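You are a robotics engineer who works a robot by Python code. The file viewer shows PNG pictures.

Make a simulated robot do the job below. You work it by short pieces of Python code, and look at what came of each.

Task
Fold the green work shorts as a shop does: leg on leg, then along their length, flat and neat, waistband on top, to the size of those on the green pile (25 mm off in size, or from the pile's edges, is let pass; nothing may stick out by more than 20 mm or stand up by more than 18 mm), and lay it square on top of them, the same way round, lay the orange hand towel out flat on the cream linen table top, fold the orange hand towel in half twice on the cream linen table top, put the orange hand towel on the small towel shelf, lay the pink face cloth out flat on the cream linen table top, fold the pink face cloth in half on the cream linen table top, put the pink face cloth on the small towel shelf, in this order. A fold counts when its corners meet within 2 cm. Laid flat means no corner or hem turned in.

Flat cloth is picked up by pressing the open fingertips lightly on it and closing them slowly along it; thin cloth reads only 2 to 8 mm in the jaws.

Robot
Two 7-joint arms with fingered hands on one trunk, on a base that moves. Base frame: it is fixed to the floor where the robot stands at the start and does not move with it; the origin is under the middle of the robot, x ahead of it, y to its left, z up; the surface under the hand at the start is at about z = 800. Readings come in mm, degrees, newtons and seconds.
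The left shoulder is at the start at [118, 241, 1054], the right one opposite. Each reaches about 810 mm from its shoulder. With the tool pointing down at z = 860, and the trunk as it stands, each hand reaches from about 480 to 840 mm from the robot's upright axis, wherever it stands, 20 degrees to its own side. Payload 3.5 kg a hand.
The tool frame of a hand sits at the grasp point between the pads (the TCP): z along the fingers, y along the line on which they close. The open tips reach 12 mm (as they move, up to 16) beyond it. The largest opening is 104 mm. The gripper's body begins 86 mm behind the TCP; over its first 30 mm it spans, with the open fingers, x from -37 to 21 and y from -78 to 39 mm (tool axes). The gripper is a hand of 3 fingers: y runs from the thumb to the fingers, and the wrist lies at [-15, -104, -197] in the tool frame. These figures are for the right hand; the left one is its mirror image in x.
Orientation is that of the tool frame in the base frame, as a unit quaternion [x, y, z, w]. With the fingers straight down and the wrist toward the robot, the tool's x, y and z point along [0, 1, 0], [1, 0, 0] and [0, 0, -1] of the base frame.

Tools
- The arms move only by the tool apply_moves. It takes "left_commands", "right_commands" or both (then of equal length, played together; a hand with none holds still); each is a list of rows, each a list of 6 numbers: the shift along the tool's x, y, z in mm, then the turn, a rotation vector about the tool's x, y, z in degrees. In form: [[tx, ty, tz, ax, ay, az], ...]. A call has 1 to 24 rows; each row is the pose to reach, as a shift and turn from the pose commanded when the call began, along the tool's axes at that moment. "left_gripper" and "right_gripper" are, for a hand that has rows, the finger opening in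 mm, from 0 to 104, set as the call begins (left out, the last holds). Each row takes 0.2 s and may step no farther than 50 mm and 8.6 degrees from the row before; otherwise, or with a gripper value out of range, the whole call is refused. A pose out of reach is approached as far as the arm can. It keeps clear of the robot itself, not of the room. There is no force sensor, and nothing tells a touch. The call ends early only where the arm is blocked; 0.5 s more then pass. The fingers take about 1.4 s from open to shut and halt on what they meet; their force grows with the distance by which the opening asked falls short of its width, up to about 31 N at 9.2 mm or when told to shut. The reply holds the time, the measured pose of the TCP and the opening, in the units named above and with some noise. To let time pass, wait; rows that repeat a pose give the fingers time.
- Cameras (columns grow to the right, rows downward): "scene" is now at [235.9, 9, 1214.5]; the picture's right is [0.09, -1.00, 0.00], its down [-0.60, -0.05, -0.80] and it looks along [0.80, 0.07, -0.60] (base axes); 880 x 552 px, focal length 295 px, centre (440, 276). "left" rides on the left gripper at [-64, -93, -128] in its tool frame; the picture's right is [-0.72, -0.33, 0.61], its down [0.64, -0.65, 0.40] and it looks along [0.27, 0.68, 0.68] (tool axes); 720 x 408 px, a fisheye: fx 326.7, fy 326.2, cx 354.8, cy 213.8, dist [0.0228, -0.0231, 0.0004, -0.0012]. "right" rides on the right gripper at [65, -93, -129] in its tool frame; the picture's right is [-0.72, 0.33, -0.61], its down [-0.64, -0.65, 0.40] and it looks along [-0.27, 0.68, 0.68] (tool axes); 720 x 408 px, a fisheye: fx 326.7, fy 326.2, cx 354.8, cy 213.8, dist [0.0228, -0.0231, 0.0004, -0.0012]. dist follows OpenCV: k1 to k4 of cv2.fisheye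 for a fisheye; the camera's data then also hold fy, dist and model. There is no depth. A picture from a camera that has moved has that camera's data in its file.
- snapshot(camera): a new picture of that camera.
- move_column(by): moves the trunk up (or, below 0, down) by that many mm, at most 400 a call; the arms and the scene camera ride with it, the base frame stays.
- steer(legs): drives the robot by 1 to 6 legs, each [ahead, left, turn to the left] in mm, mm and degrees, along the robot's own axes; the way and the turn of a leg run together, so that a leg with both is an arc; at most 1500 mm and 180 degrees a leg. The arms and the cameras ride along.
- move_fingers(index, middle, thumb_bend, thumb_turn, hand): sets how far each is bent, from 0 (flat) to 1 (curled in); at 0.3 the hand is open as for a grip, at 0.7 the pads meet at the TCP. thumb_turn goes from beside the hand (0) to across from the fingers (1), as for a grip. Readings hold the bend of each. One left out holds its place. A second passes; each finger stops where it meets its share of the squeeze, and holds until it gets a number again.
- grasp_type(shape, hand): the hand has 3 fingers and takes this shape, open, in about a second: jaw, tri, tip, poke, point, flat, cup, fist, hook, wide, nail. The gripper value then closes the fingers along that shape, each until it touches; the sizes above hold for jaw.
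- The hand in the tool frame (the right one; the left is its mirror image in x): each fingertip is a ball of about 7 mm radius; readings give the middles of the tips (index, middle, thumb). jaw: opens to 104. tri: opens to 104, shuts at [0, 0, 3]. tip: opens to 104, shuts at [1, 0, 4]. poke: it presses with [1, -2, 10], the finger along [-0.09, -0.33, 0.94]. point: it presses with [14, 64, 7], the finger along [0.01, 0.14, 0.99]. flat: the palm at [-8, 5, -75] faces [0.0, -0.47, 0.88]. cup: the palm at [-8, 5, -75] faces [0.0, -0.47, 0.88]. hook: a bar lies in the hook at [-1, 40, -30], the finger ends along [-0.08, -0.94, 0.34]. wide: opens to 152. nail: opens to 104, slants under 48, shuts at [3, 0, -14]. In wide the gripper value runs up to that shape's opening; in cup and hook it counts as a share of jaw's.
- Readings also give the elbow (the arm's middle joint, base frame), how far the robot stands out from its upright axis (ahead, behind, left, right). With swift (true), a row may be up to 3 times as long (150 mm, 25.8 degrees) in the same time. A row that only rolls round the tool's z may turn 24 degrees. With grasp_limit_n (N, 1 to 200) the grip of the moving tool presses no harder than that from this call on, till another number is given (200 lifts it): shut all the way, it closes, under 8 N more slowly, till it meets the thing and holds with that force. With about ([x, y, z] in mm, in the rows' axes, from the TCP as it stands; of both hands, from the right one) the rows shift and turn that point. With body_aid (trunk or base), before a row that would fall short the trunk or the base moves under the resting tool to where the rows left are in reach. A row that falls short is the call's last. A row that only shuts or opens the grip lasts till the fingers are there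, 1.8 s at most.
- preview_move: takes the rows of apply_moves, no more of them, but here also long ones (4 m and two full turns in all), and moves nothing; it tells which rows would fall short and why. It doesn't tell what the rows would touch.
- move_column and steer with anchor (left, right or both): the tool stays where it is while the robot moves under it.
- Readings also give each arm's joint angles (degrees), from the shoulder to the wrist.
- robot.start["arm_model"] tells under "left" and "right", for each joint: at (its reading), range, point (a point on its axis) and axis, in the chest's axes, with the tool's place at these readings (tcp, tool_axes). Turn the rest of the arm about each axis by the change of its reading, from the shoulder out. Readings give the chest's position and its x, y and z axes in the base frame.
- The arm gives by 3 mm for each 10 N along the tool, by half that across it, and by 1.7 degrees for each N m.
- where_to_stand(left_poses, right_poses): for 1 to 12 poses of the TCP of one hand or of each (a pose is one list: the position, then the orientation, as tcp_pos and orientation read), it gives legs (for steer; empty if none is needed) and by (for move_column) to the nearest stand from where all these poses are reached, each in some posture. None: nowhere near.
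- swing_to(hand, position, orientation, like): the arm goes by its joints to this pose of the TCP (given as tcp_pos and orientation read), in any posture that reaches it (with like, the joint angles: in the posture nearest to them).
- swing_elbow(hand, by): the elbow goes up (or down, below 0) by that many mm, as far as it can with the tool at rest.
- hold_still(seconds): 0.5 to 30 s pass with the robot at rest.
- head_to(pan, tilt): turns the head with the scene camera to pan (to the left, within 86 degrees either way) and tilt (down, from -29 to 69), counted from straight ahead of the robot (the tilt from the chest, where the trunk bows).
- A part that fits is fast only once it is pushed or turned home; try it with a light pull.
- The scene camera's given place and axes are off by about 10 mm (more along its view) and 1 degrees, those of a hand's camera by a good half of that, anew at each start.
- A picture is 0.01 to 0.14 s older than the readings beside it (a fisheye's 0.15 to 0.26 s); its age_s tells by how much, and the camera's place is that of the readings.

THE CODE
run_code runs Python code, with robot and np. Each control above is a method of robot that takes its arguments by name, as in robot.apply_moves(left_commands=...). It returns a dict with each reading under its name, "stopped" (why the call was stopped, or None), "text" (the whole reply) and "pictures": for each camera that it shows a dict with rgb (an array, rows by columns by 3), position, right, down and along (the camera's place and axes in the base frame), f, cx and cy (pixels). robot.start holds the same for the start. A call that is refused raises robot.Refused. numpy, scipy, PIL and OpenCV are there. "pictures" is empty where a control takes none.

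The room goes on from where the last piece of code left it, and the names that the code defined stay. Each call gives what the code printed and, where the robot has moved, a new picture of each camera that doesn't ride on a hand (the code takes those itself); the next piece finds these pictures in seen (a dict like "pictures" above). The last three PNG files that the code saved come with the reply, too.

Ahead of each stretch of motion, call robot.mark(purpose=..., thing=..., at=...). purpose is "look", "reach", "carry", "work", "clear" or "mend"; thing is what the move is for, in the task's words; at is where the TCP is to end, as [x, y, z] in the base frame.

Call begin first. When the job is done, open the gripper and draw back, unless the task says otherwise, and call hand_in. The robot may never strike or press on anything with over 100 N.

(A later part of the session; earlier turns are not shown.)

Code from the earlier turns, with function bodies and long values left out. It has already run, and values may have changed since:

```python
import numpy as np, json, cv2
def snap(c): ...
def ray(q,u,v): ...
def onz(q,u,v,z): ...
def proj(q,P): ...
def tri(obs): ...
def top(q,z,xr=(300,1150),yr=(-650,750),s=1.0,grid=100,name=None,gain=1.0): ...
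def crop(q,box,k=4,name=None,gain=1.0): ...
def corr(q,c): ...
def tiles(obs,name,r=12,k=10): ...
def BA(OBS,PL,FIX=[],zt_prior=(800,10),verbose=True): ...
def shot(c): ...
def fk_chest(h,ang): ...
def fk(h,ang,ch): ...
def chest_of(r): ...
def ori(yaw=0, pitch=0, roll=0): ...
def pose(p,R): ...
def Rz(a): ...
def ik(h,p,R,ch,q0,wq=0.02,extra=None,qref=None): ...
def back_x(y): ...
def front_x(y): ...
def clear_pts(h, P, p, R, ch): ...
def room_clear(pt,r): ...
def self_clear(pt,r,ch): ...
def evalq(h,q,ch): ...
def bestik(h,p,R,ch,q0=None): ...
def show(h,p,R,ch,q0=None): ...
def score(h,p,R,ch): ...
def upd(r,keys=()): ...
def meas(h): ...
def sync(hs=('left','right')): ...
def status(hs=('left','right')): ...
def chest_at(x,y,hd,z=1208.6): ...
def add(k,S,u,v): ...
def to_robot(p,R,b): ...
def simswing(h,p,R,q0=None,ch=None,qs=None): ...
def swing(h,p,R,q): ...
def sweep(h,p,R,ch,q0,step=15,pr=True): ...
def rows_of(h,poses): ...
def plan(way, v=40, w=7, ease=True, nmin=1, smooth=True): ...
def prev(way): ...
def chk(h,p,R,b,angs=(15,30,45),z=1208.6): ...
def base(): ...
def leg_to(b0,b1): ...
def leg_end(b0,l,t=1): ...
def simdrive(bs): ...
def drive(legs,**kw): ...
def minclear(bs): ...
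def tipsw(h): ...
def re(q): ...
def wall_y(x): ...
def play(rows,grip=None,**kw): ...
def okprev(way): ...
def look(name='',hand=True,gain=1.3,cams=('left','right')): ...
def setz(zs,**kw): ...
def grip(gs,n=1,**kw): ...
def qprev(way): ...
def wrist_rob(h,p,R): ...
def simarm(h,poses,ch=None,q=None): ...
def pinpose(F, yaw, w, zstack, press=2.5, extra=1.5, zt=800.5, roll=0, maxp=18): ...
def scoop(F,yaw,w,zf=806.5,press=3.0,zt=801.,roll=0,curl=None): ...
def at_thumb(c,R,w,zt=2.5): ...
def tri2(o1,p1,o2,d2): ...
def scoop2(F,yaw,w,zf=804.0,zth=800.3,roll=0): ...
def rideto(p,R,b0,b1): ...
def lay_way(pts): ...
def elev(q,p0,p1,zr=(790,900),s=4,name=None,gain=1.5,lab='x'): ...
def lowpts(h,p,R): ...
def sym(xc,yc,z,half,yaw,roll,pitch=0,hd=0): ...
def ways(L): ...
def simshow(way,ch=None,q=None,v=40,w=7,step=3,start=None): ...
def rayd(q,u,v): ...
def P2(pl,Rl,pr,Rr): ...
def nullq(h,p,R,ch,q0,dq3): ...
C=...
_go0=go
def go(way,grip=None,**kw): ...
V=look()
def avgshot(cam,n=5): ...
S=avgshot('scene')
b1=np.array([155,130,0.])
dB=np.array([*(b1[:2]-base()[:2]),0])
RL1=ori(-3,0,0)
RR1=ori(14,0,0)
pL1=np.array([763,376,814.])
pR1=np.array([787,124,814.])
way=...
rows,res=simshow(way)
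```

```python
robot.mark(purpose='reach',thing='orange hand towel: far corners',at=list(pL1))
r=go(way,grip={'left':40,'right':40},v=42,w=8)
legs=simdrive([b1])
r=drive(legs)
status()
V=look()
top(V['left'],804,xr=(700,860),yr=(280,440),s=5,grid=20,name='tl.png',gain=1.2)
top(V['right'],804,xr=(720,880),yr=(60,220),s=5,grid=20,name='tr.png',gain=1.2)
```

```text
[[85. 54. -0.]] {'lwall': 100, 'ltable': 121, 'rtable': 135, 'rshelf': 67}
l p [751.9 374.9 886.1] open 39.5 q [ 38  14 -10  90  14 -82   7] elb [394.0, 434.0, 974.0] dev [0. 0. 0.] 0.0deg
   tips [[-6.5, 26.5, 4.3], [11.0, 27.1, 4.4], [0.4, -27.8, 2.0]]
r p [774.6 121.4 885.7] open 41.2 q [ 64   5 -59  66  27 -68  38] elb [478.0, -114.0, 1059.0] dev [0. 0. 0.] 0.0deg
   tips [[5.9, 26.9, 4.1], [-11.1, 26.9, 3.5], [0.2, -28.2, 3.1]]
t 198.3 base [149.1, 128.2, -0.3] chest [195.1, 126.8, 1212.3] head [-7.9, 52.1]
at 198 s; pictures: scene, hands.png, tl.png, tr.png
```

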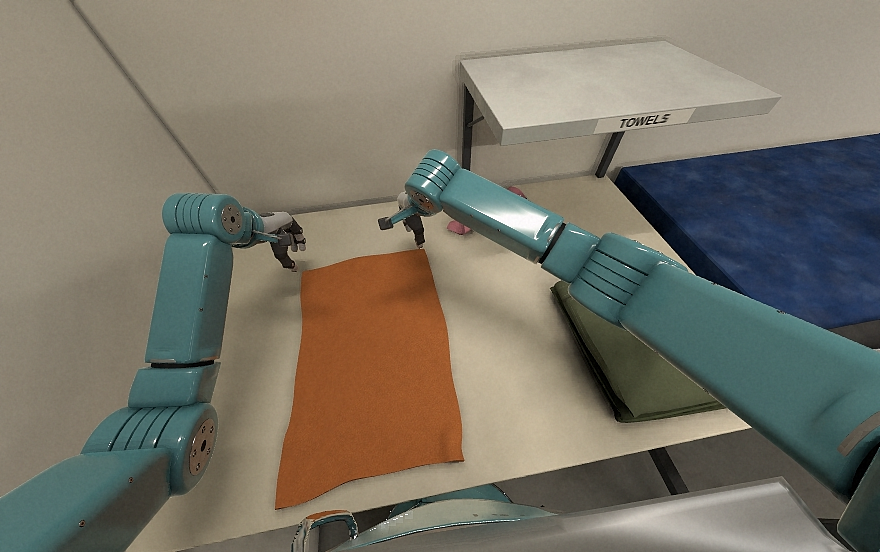

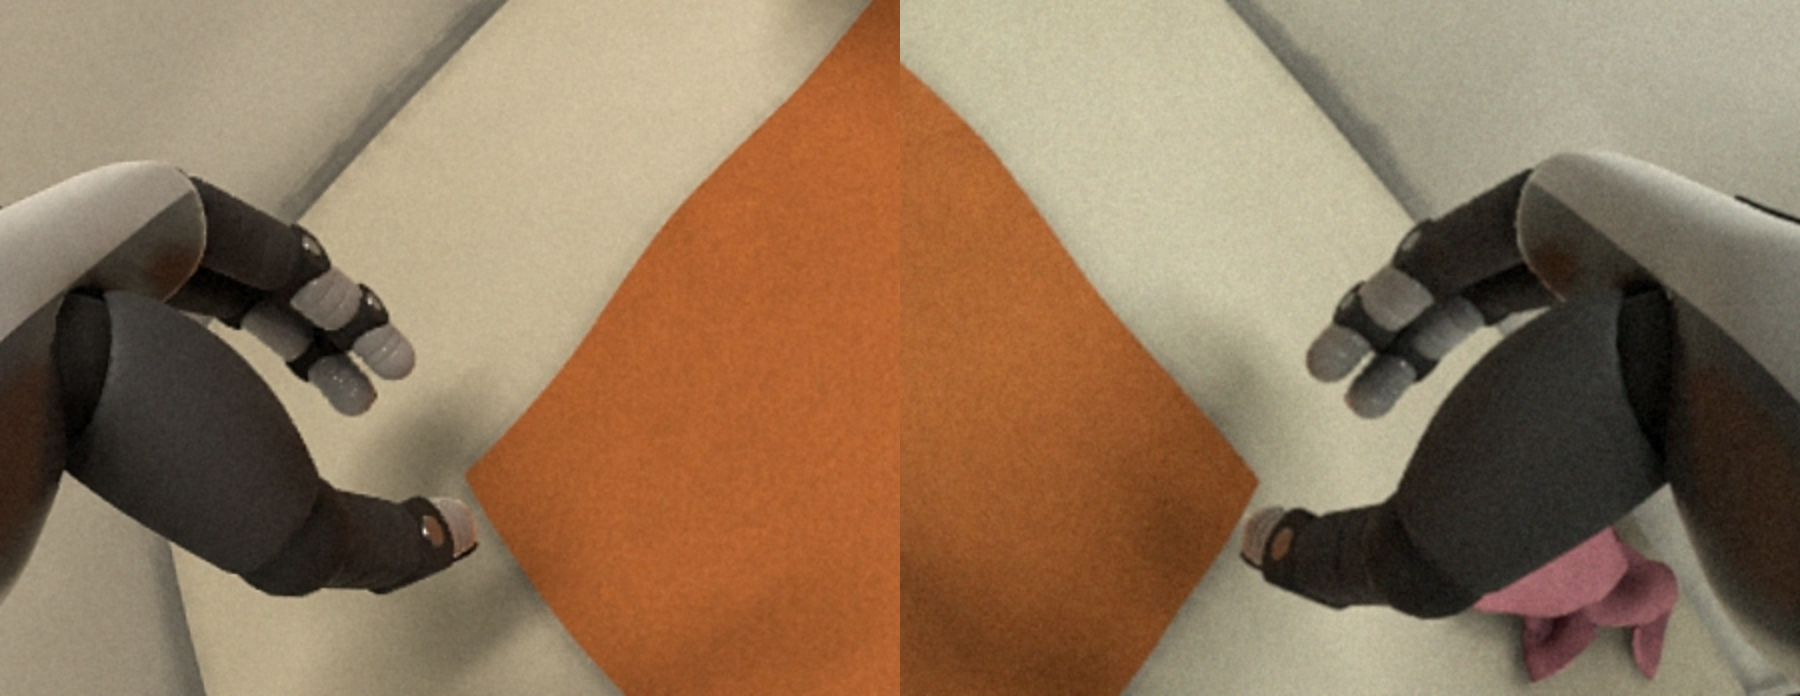

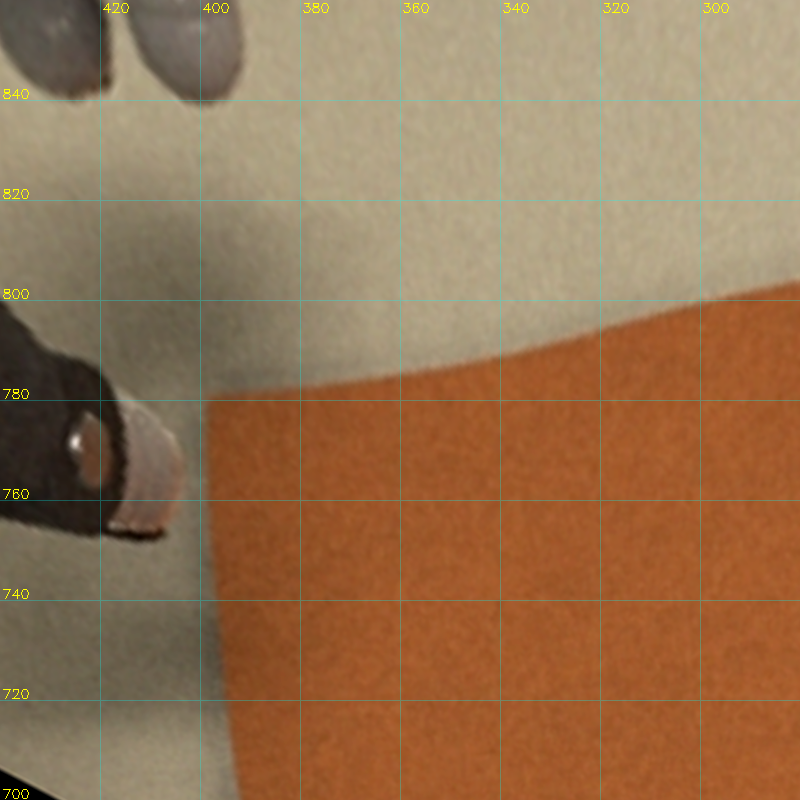

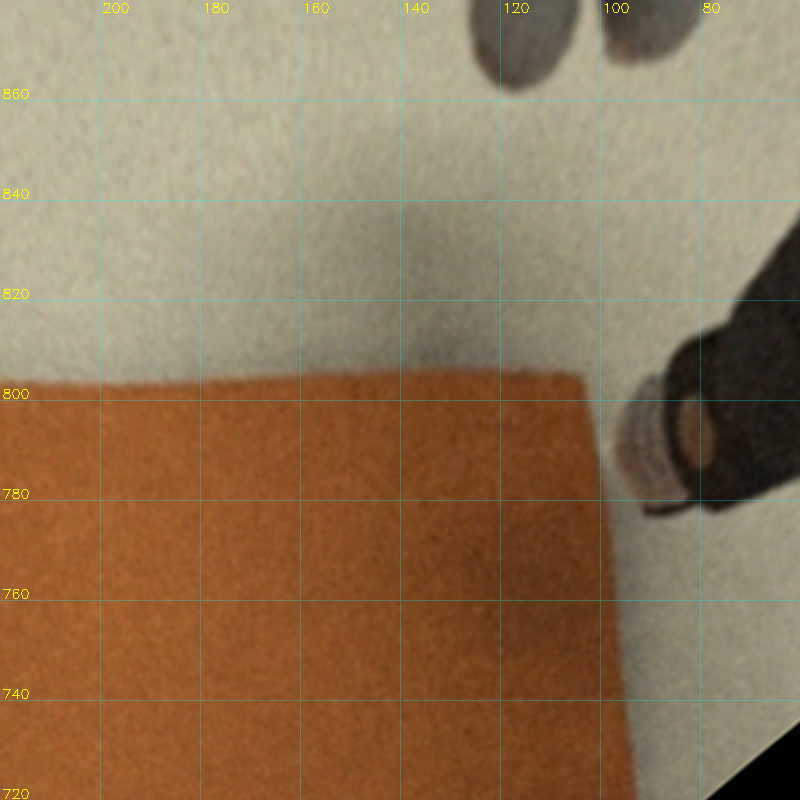

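```python
RL1=ori(-4,0,0); RR1=ori(8,0,0)
pL1=np.array([758,376,811.5]); pR1=np.array([780.5,124,811.5])
way={'left':[(pL1+[0,0,22],RL1),(pL1,RL1)],'right':[(pR1+[0,0,22],RR1),(pR1,RR1)]}
robot.mark(purpose='reach',thing='orange hand towel: far corners',at=list(pL1))
r=go(way,grip={'left':44,'right':44},v=22,w=6)
status(); print(tipsw('left').round(1),tipsw('right').round(1))
V=look()
```

```text
l p [758.4 376.5 814. ] open 42.8 q [ 36  13 -10  79  14 -68   4] elb [382.0, 429.0, 964.0] dev [0.4 0.5 2.5] 0.3deg
   tips [[-6.0, 28.7, 3.6], [10.7, 28.5, 4.3], [0.3, -30.1, 3.5]]
r p [780.7 124.5 813.9] open 44.5 q [ 61  -1 -60  52  19 -58  43] elb [466.0, -82.0, 1043.0] dev [0.2 0.5 2.4] 0.2deg
   tips [[5.8, 29.1, 4.4], [-11.2, 27.9, 3.6], [0.0, -29.2, 2.4]]
t 199.7 base [149.4, 128.4, -0.3] chest [194.8, 127.0, 1212.5] head [-7.9, 52.1]
[[786.6 368.6 810.4]
 [787.5 385.3 809.7]
 [728.4 378.7 810.5]] [[808.7 134.4 809.5]
 [809.9 117.4 810.4]
 [751.8 120.3 811.5]]
at 200 s; pictures: scene, hands.png
```

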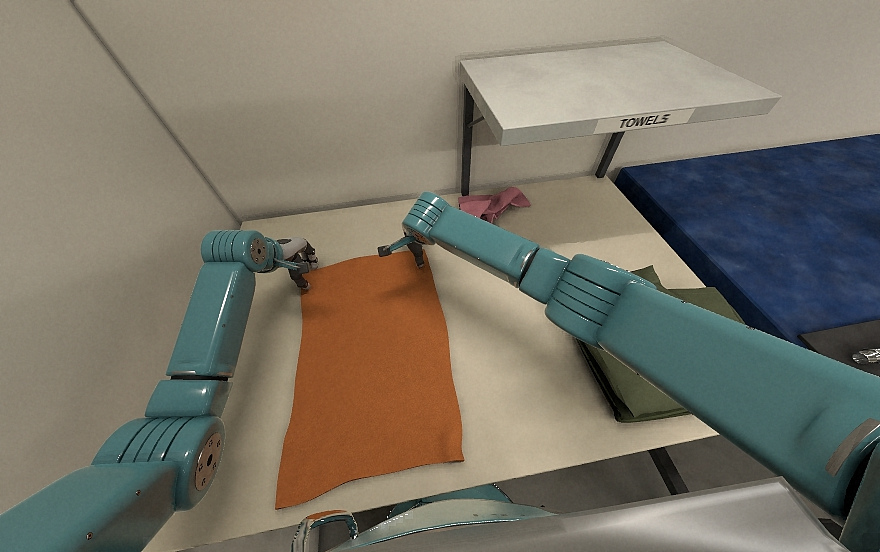

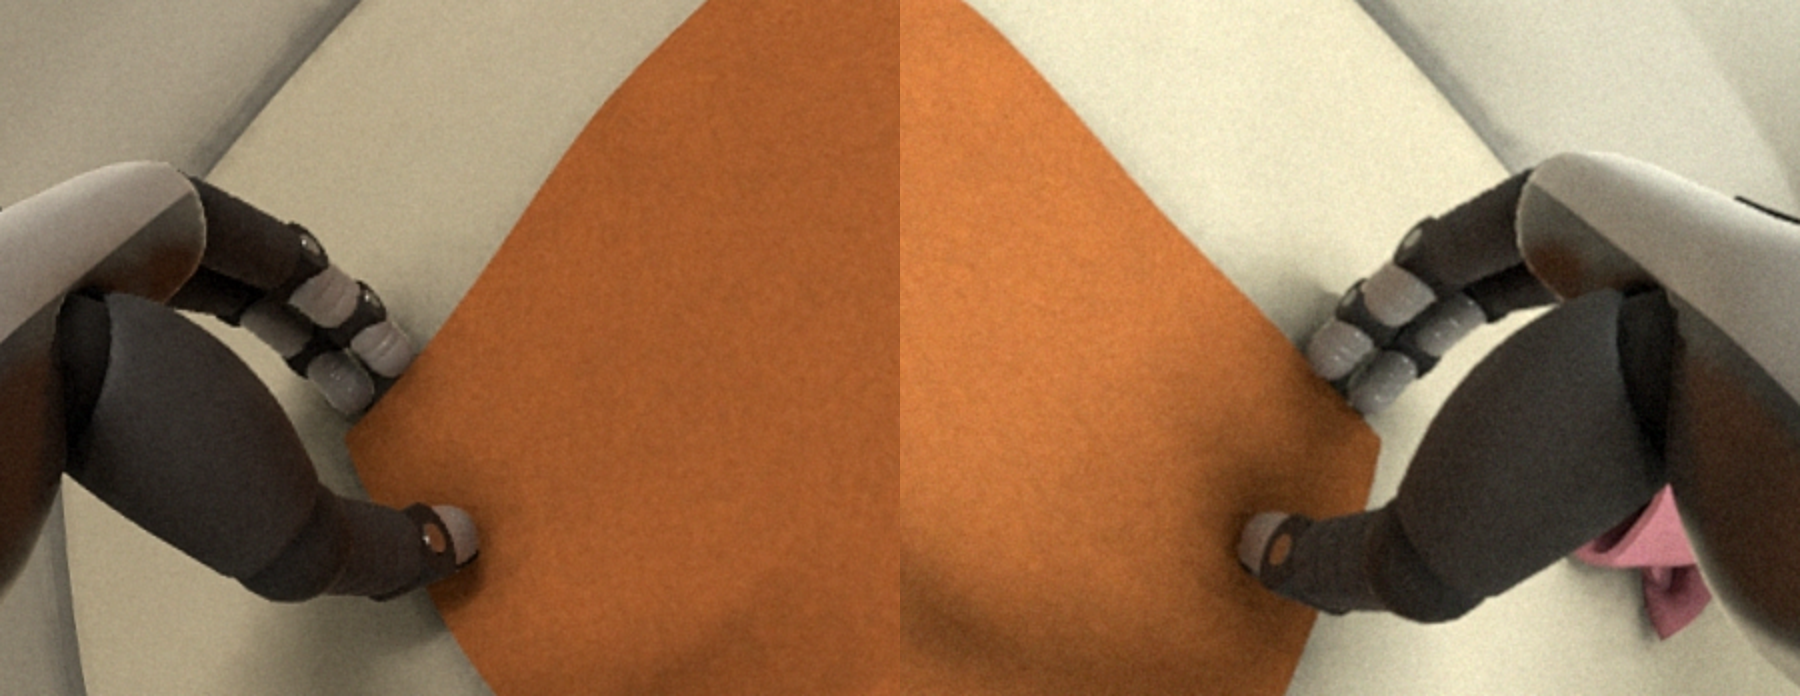

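```python
for g in (33,22,11,0):
    grip({'left':g,'right':g},grasp_limit_n=14)
status(); print(tipsw('left').round(1),tipsw('right').round(1))
V=look()
```

```text
l p [758.2 376.5 812.3] open 10.0 q [ 35  13 -10  79  14 -68   4] elb [381.0, 429.0, 963.0] dev [0.2 0.5 0.8] 0.3deg
   tips [[-6.5, 10.3, 2.8], [11.3, 8.9, 3.3], [-1.0, -6.7, 0.8]]
r p [780.5 124.8 813.1] open 8.0 q [ 61  -1 -60  52  19 -58  43] elb [466.0, -83.0, 1043.0] dev [0.  0.8 1.6] 0.2deg
   tips [[4.9, 8.3, 3.0], [-10.7, 9.0, 2.7], [1.4, -8.2, 2.4]]
t 203.0 base [149.4, 128.4, -0.3] chest [195.2, 127.3, 1212.3] head [-7.9, 52.1]
[[768.1 369.3 809.5]
 [767.8 387.2 809. ]
 [751.4 375.9 811.5]] [[788.  130.8 810.1]
 [790.9 115.5 810.4]
 [772.2 125.  810.7]]
at 203 s; pictures: scene, hands.png
```

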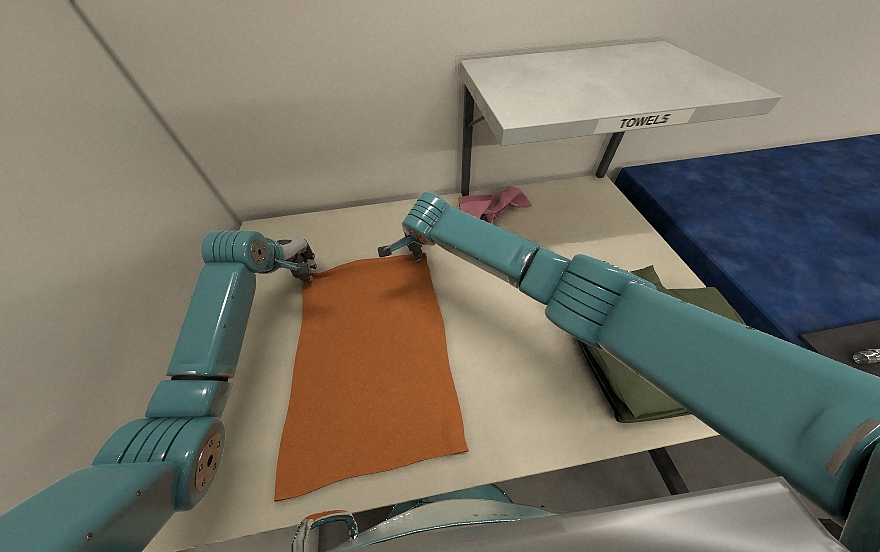

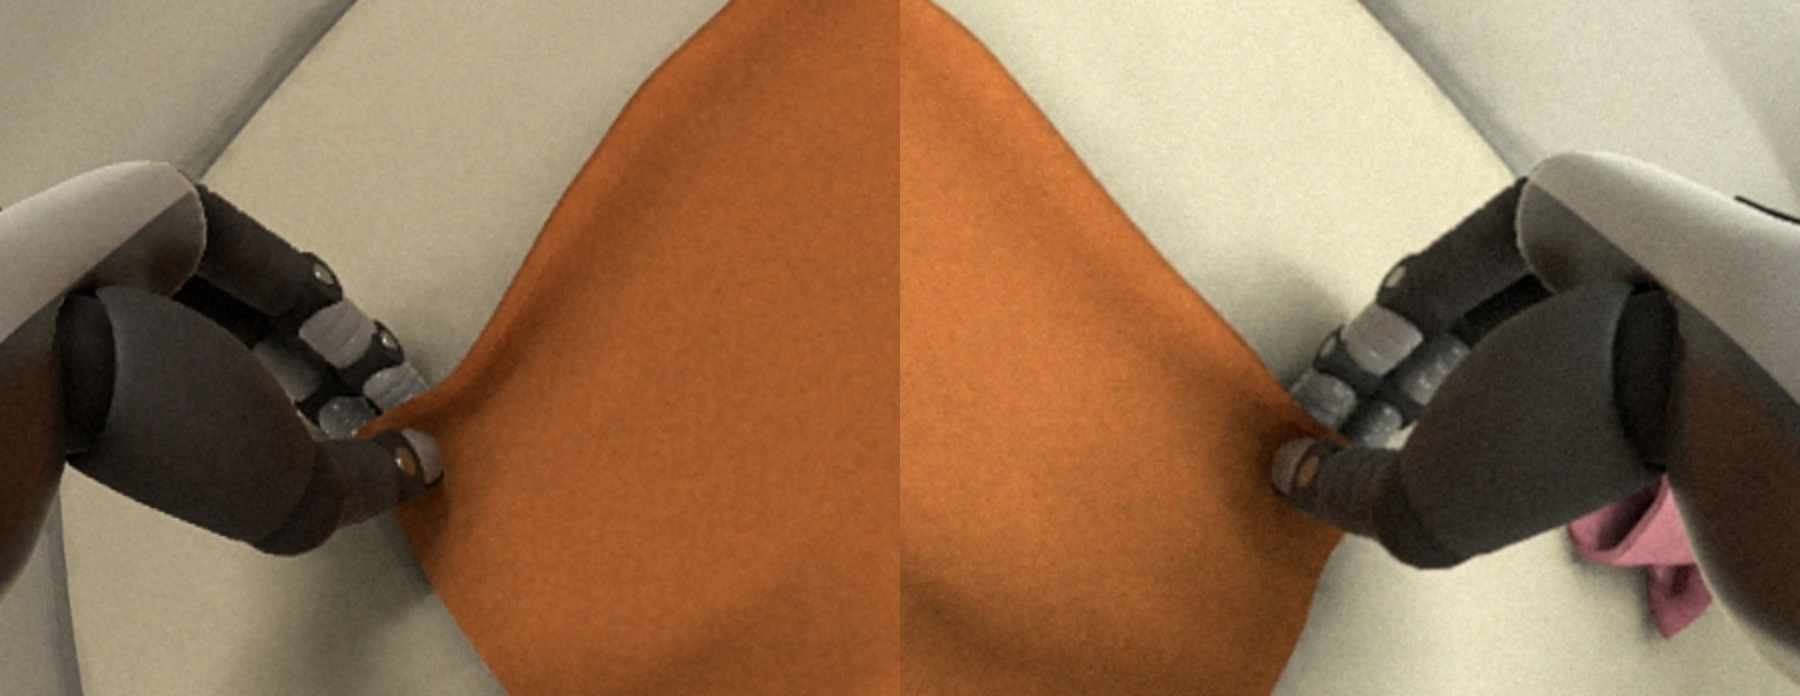

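```python
F1=[P2((750,375,838),RL1,(772,124,838),RR1),
    P2((700,370,890),ori(-8,0,0),(722,120,890),ori(12,0,0)),
    P2((630,363,925),ori(-12,0,0),(652,115,925),ori(16,0,0))]
robot.mark(purpose='work',thing='orange hand towel: first fold',at=[400,352,830])
r=go(ways(F1),v=26,w=6)
status()
V=look()
S=avgshot('scene',3)
top(S,803,xr=(280,880),yr=(0,470),s=2,grid=50,name='t.png',gain=1.2)
```

```text
l p [631.  364.3 924.7] open 7.0 q [ 24  20  -6 123  24 -97   7] elb [324.0, 467.0, 945.0] dev [ 1.   1.3 -0.3] 0.4deg
   tips [[-7.1, 9.3, 2.2], [10.7, 7.6, 3.2], [-1.0, -6.2, 2.0]]
r p [653.1 115.2 925.1] open 6.0 q [ 56  15 -59 105  24 -90  49] elb [450.0, -168.0, 1026.0] dev [1.1 0.2 0.1] 0.4deg
   tips [[5.5, 9.0, 4.1], [-11.1, 6.6, 3.1], [0.5, -7.5, 1.7]]
t 205.3 base [149.4, 128.4, -0.3] chest [195.9, 127.3, 1212.4] head [-7.9, 52.1]
at 206 s; pictures: scene, hands.png, t.png
```

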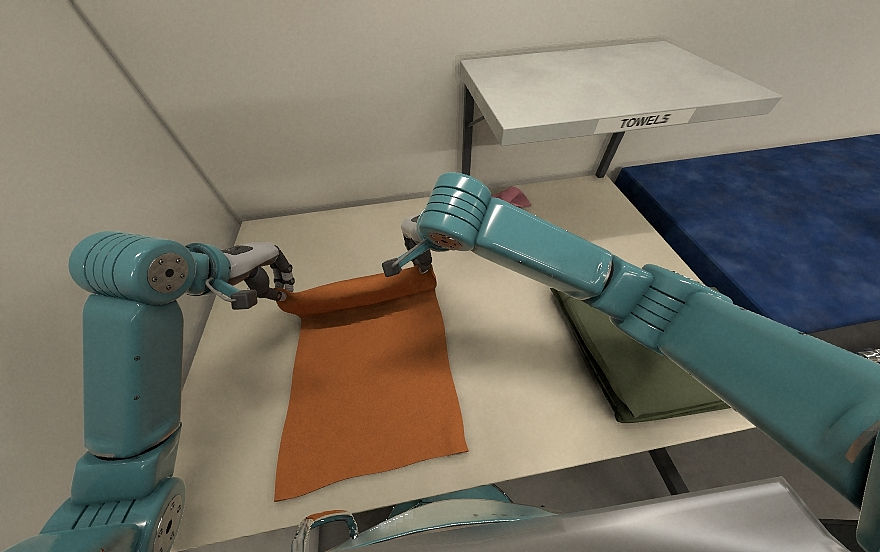

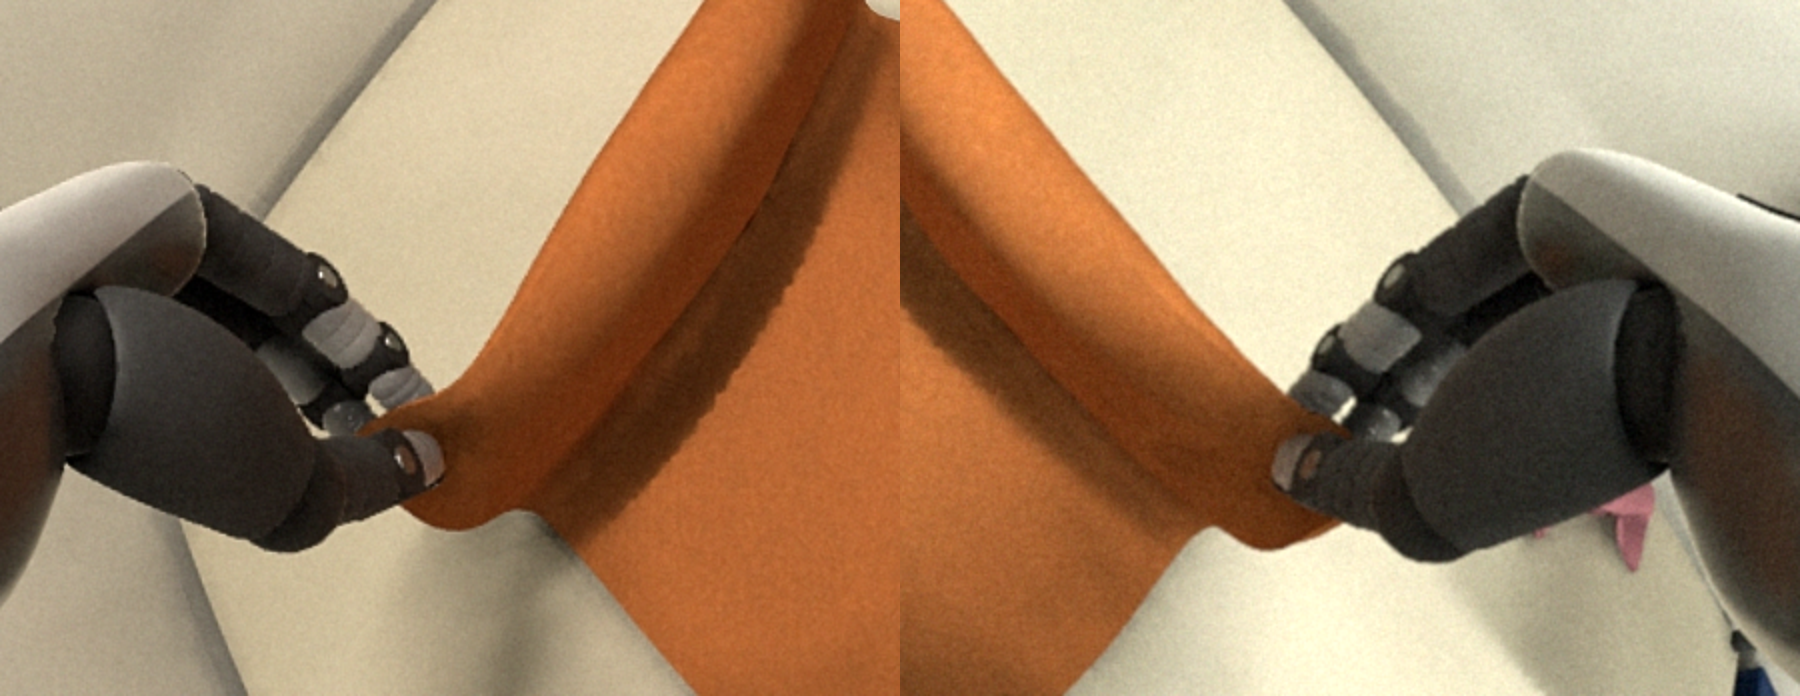

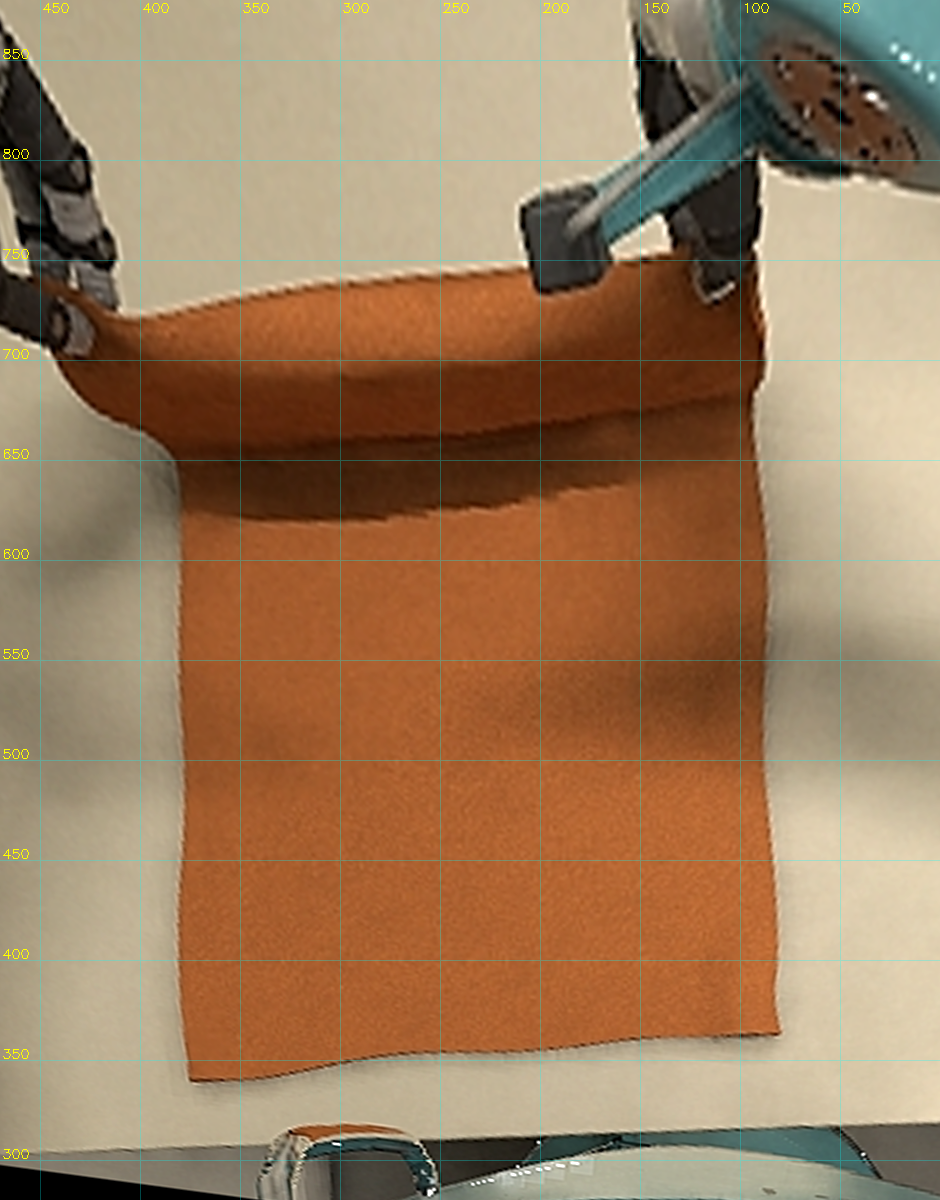

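```python
b2=np.array([55,100,0.])
legs=simdrive([b2])
r=drive(legs)
status()
F2=[P2((470,351,885),ori(-14,0,0),(492,101,885),ori(20,0,0)),
    P2((410,353,848),ori(-14,0,0),(433,102,848),ori(22,0,0))]
F3=[P2((385,353,830),ori(-14,0,0),(408,102,830),ori(22,0,0))]
rows,res=simshow(ways(F2+F3))
for h in res: print(h,{k:round(v) for k,v in res[h][0].items()},res[h][1].round(),res[h][2].round())
print(qprev(ways(F2+F3)))
```

```text
[[-94. -29.   0.]] {'lwall': 67, 'ltable': 93, 'rshelf': 135}
l p [534.1 336.2 925.2] open 7.0 q [ 24  20  -6 123  24 -98   7] elb [229.0, 439.0, 945.0] dev [0. 0. 0.] 0.0deg
   tips [[-7.1, 9.3, 2.2], [10.7, 7.6, 3.2], [-1.0, -6.2, 2.0]]
r p [556.7  87.8 925.1] open 6.0 q [ 56  15 -59 105  24 -90  48] elb [355.0, -196.0, 1026.0] dev [0. 0. 0.] 0.0deg
   tips [[5.5, 9.0, 4.1], [-11.1, 6.6, 3.1], [0.5, -7.5, 1.7]]
t 207.8 base [53.7, 97.6, 0.2] chest [99.8, 98.8, 1212.4] head [-7.9, 52.1]
left {'wall': 70, 'back': 460, 'table': 80, 'shelf': 407, 'self': 132, 'lim': 4} [-18.  21.   4. 140.  22. -76.   1.] [ 26. 451. 944.]
right {'wall': 432, 'back': 445, 'table': 80, 'shelf': 203, 'self': 103, 'lim': 21} [ 38.  20. -75. 123.   5. -89.  58.] [ 278. -221.  964.]
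(True, 'every row is in reach')
at 208 s; pictures: scene
```

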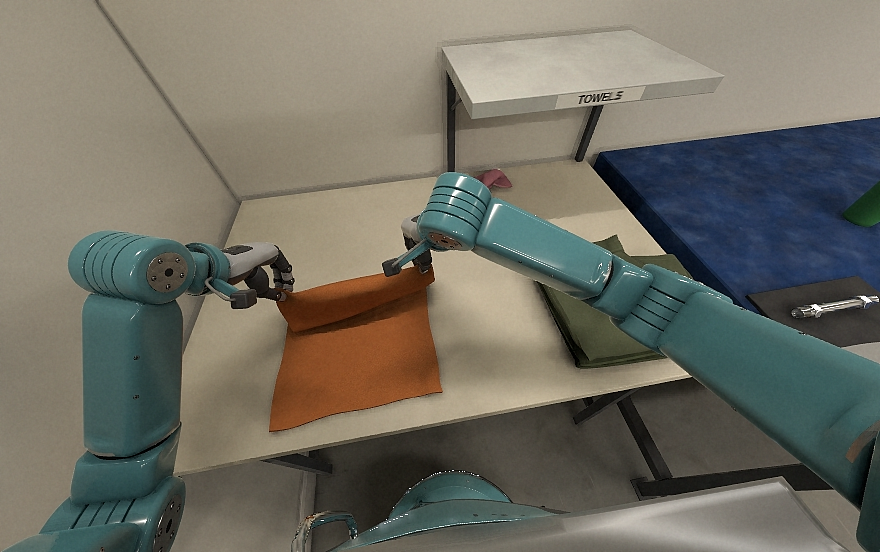

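```python
F2=[P2((470,351,885),ori(-12,-3,0),(492,101,885),ori(16,0,0)),
    P2((412,353,846),ori(-12,-7,0),(435,102,846),ori(16,-3,0))]
r=go(ways(F2),v=24,w=6)
status()
V=look()
S=avgshot('scene',3)
top(S,812,xr=(280,700),yr=(0,470),s=2.4,grid=50,name='t.png',gain=1.2)
```

```text
l p [411.9 353.2 845.9] open 7.0 q [ -4  23   0 136  23 -91   6] elb [96.0, 457.0, 932.0] dev [-0.1  0.2 -0.1] 0.1deg
   tips [[-7.1, 9.3, 2.2], [10.7, 7.6, 3.2], [0.2, -6.8, 2.2]]
r p [434.9 101.9 846.1] open 5.8 q [ 42  17 -70 119  10 -94  60] elb [297.0, -204.0, 972.0] dev [-0.1 -0.1  0.1] 0.2deg
   tips [[5.5, 9.0, 4.1], [-11.1, 6.6, 3.1], [1.5, -8.1, 1.2]]
t 210.1 base [53.3, 97.4, 0.2] chest [100.0, 98.7, 1212.4] head [-7.9, 52.1]
at 210 s; pictures: scene, hands.png, t.png
```

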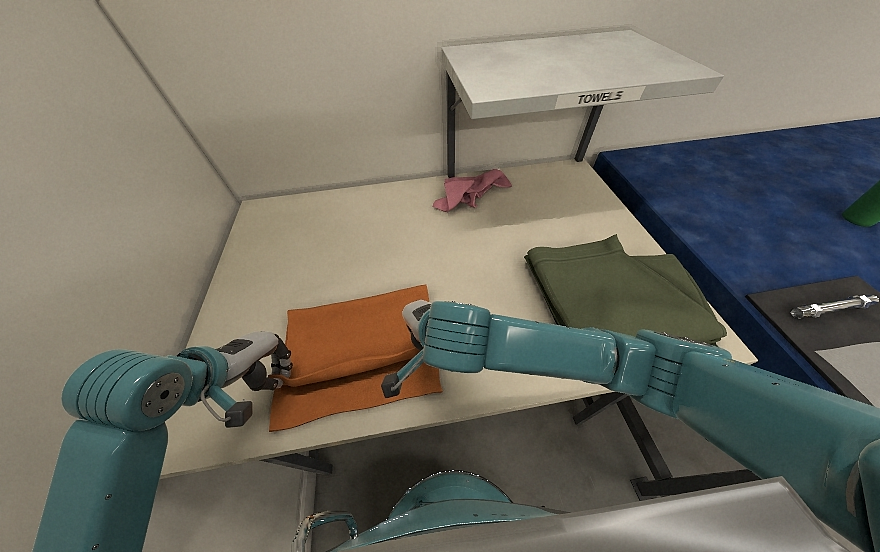

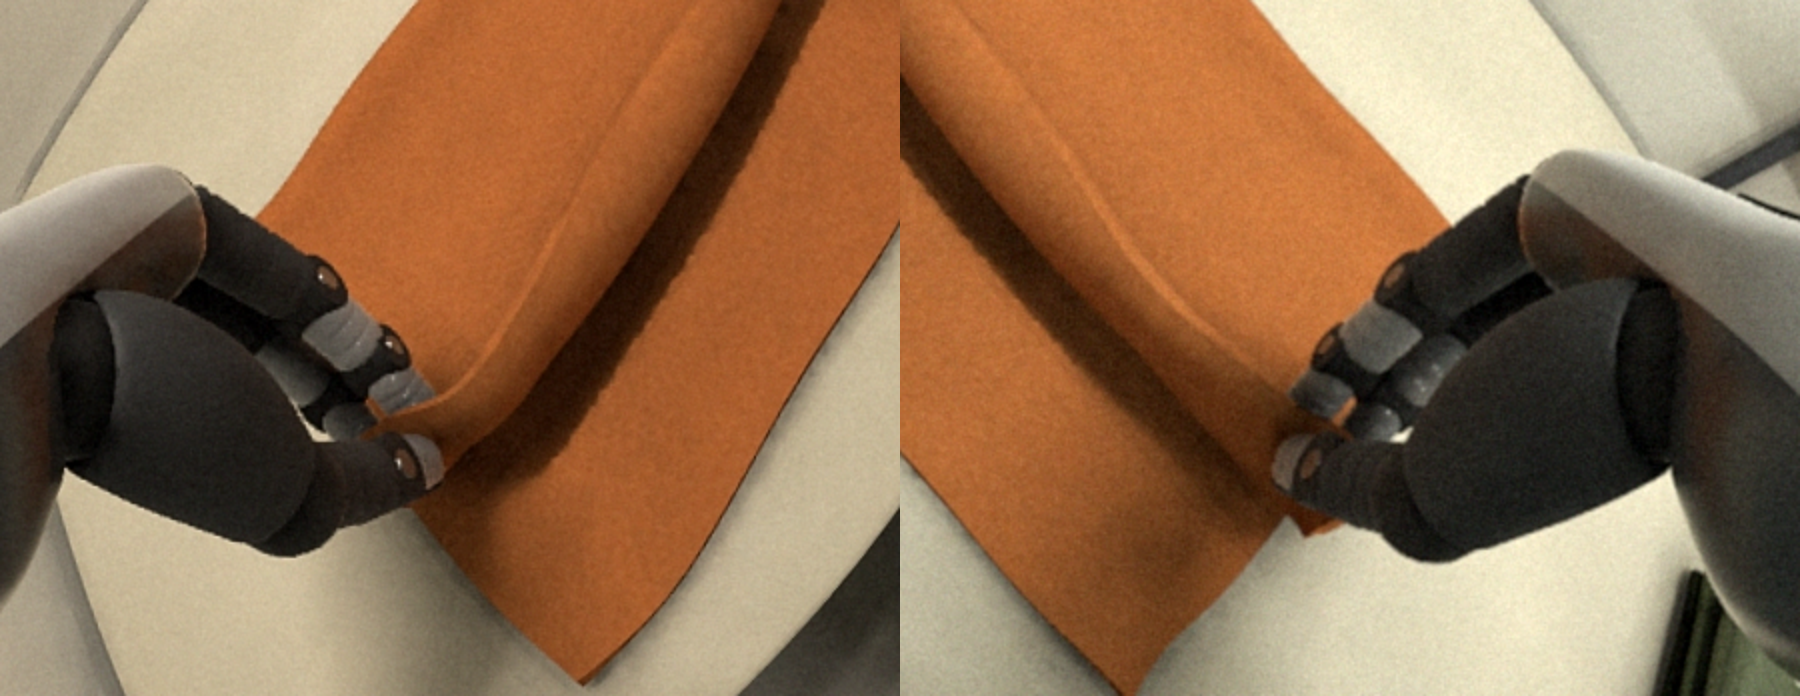

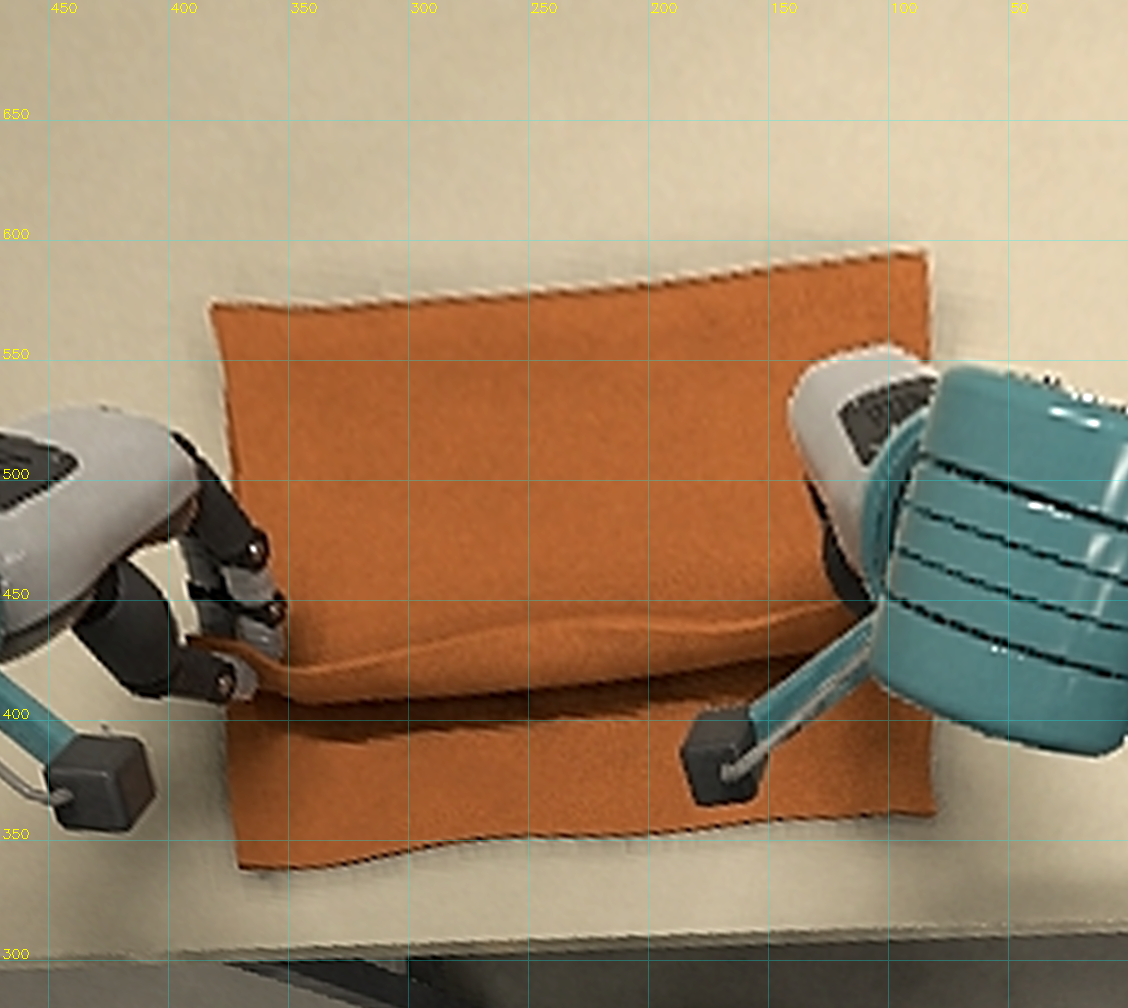

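```python
F3=[P2((390,353,827),ori(-10,-8,0),(413,102,827),ori(14,-5,0))]
r=go(ways(F3),v=14,w=5)
S0_=avgshot('scene',2)
robot.mark(purpose='clear',thing='orange hand towel',at=[380,353,850])
grip({'left':40,'right':40})
status()
V=look()
S=avgshot('scene',3)
top(S,812,xr=(280,700),yr=(0,470),s=2.4,grid=50,name='t.png',gain=1.2)
```

```text
l p [389.6 352.4 827.1] open 40.8 q [ -9  22  -1 137  20 -89   8] elb [68.0, 452.0, 933.0] dev [-0.4 -0.6  0.1] 0.3deg
   tips [[-5.9, 28.4, 3.6], [11.0, 26.9, 3.9], [-0.6, -27.3, 2.3]]
r p [412.8 102.1 826.9] open 40.0 q [ 39  16 -72 118   8 -96  62] elb [284.0, -199.0, 962.0] dev [-0.2  0.1 -0.1] 0.2deg
   tips [[6.4, 26.8, 3.8], [-10.8, 27.0, 3.6], [0.1, -27.6, 2.9]]
t 212.6 base [53.3, 97.4, 0.2] chest [99.9, 98.7, 1212.4] head [-7.9, 52.1]
at 213 s; pictures: scene, hands.png, t.png
```

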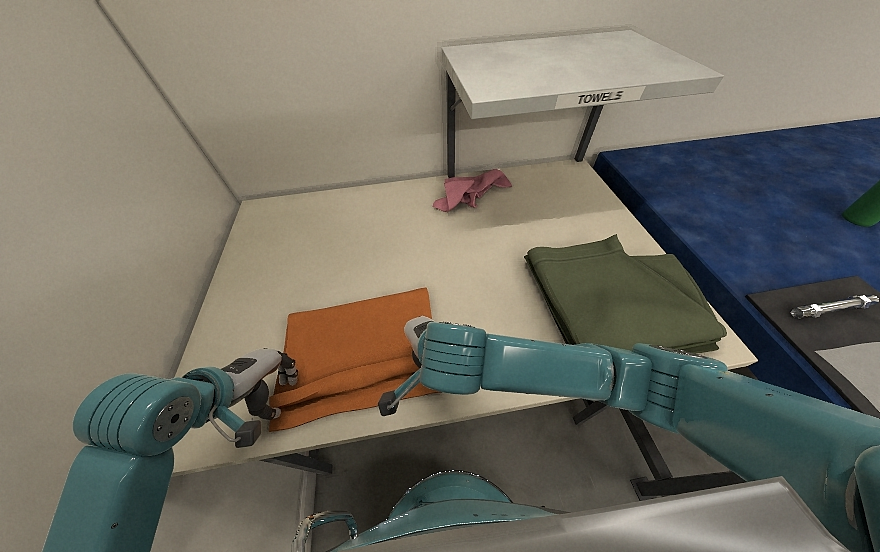

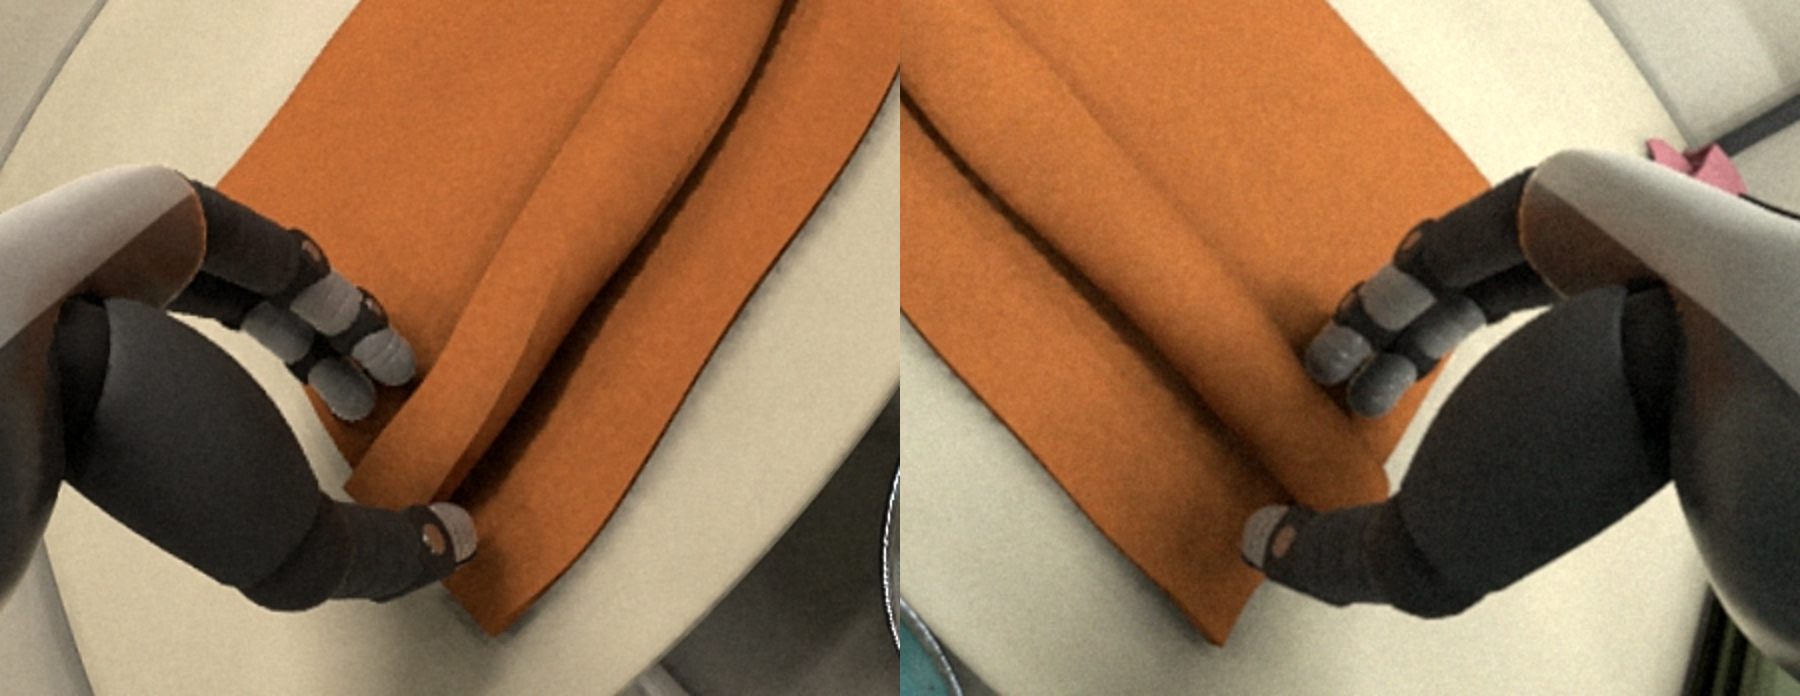

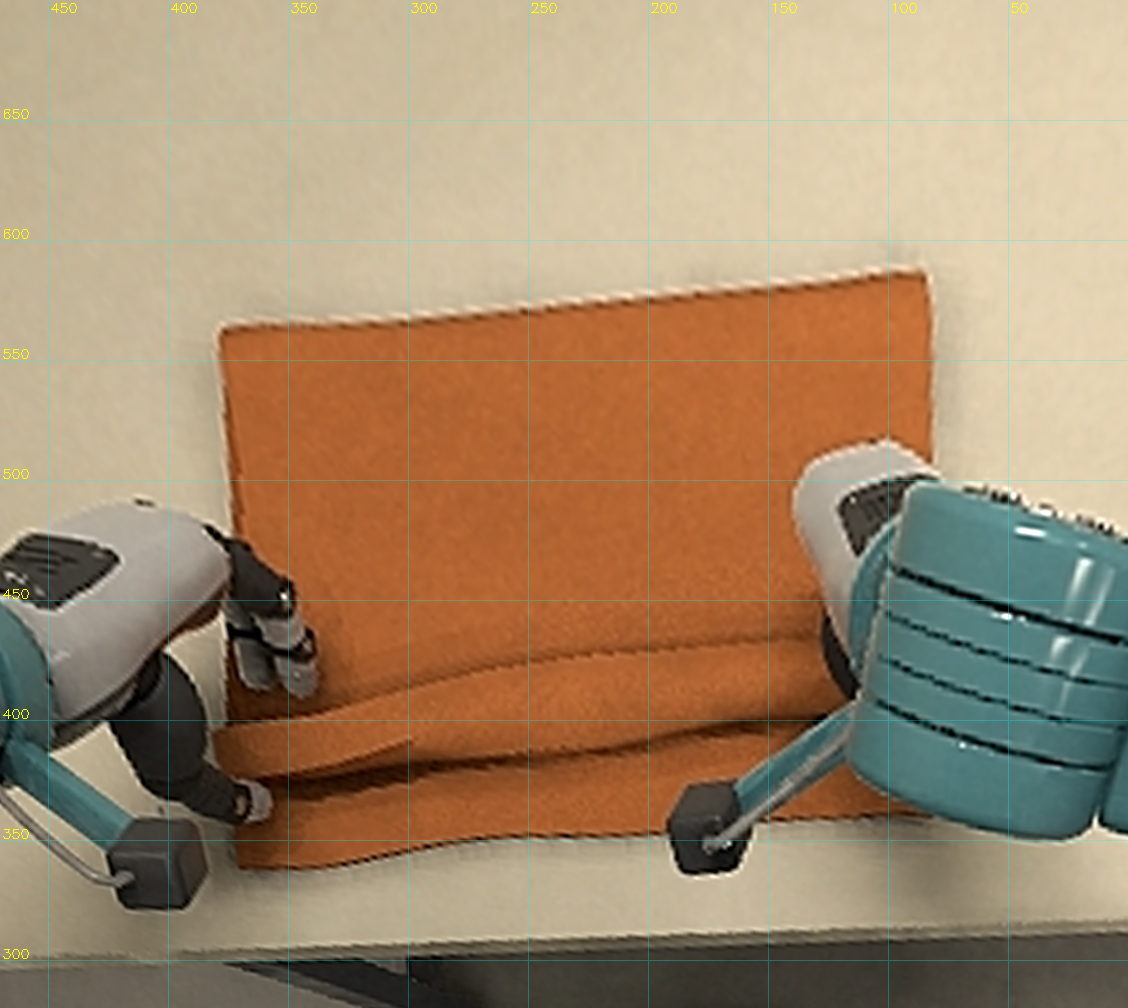

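```python
def atF(h,F,R,op=40):
    t=np.array([2.5 if h=='left' else -2.5, op/2+7.3, 3.8])
    return (np.array(F,float)-R@t, R)
sw={'left':[atF('left',(409,345,817.5),ori(-10,-11,0)),atF('left',(380,336,817.5),ori(-12,-17,0)),atF('left',(352,329,822),ori(-14,-23,0)),atF('left',(338,326,842),ori(-14,-27,0))],
    'right':[atF('right',(432,111,817.5),ori(14,-7,0)),atF('right',(403,120,817.5),ori(18,-9,0)),atF('right',(375,128,822),ori(22,-11,0)),atF('right',(361,131,842),ori(24,-11,0))]}
print(qprev(sw))
rows,res=simshow(sw)
for h in res: print(h,{k:round(v) for k,v in res[h][0].items()},res[h][1].round(),res[h][2].round())
```

```text
(False, "right hand would fall short: row 4 (row 4: the arm would meet the robot's body; short by 9.0 mm and 1.0 degrees; the last pose is in reach with the tr")
left {'wall': 30, 'back': 580, 'table': 79, 'shelf': 499, 'self': 132, 'lim': 1} [   2.   33.  -15.  143.   32. -114.   26.] [125. 498. 952.]
right {'wall': 402, 'back': 571, 'table': 77, 'shelf': 352, 'self': 58, 'lim': 9} [  38.   12.  -76.  126.   12. -106.   60.] [ 281. -175.  955.]
at 213 s; pictures: scene
```

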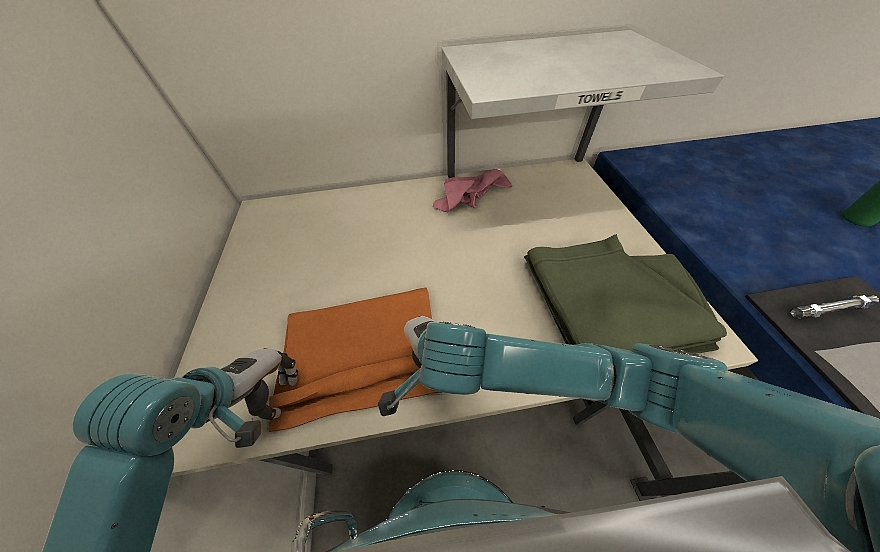

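```python
sw={'left':[atF('left',(408,346,817.5),ori(-10,-10,0)),atF('left',(381,340,817.5),ori(-12,-15,0)),atF('left',(354,335,822),ori(-14,-20,0))],
    'right':[atF('right',(431,111,817.5),ori(18,-7,0)),atF('right',(404,116,817.5),ori(27,-9,0)),atF('right',(376,120,822),ori(36,-11,0))]}
print(qprev(sw))
rows,res=simshow(sw)
for h in res: print(h,{k:round(v) for k,v in res[h][0].items()},res[h][1].round(),res[h][2].round())
```

```text
(True, 'every row is in reach')
left {'wall': 71, 'back': 581, 'table': 78, 'shelf': 504, 'self': 133, 'lim': 1} [  -9.   23.   -5.  143.   21. -104.   10.] [ 70. 455. 935.]
right {'wall': 415, 'back': 570, 'table': 77, 'shelf': 350, 'self': 69, 'lim': 19} [ 41.  19. -76. 125.  19. -94.  49.] [ 289. -212.  969.]
at 213 s; pictures: scene
```

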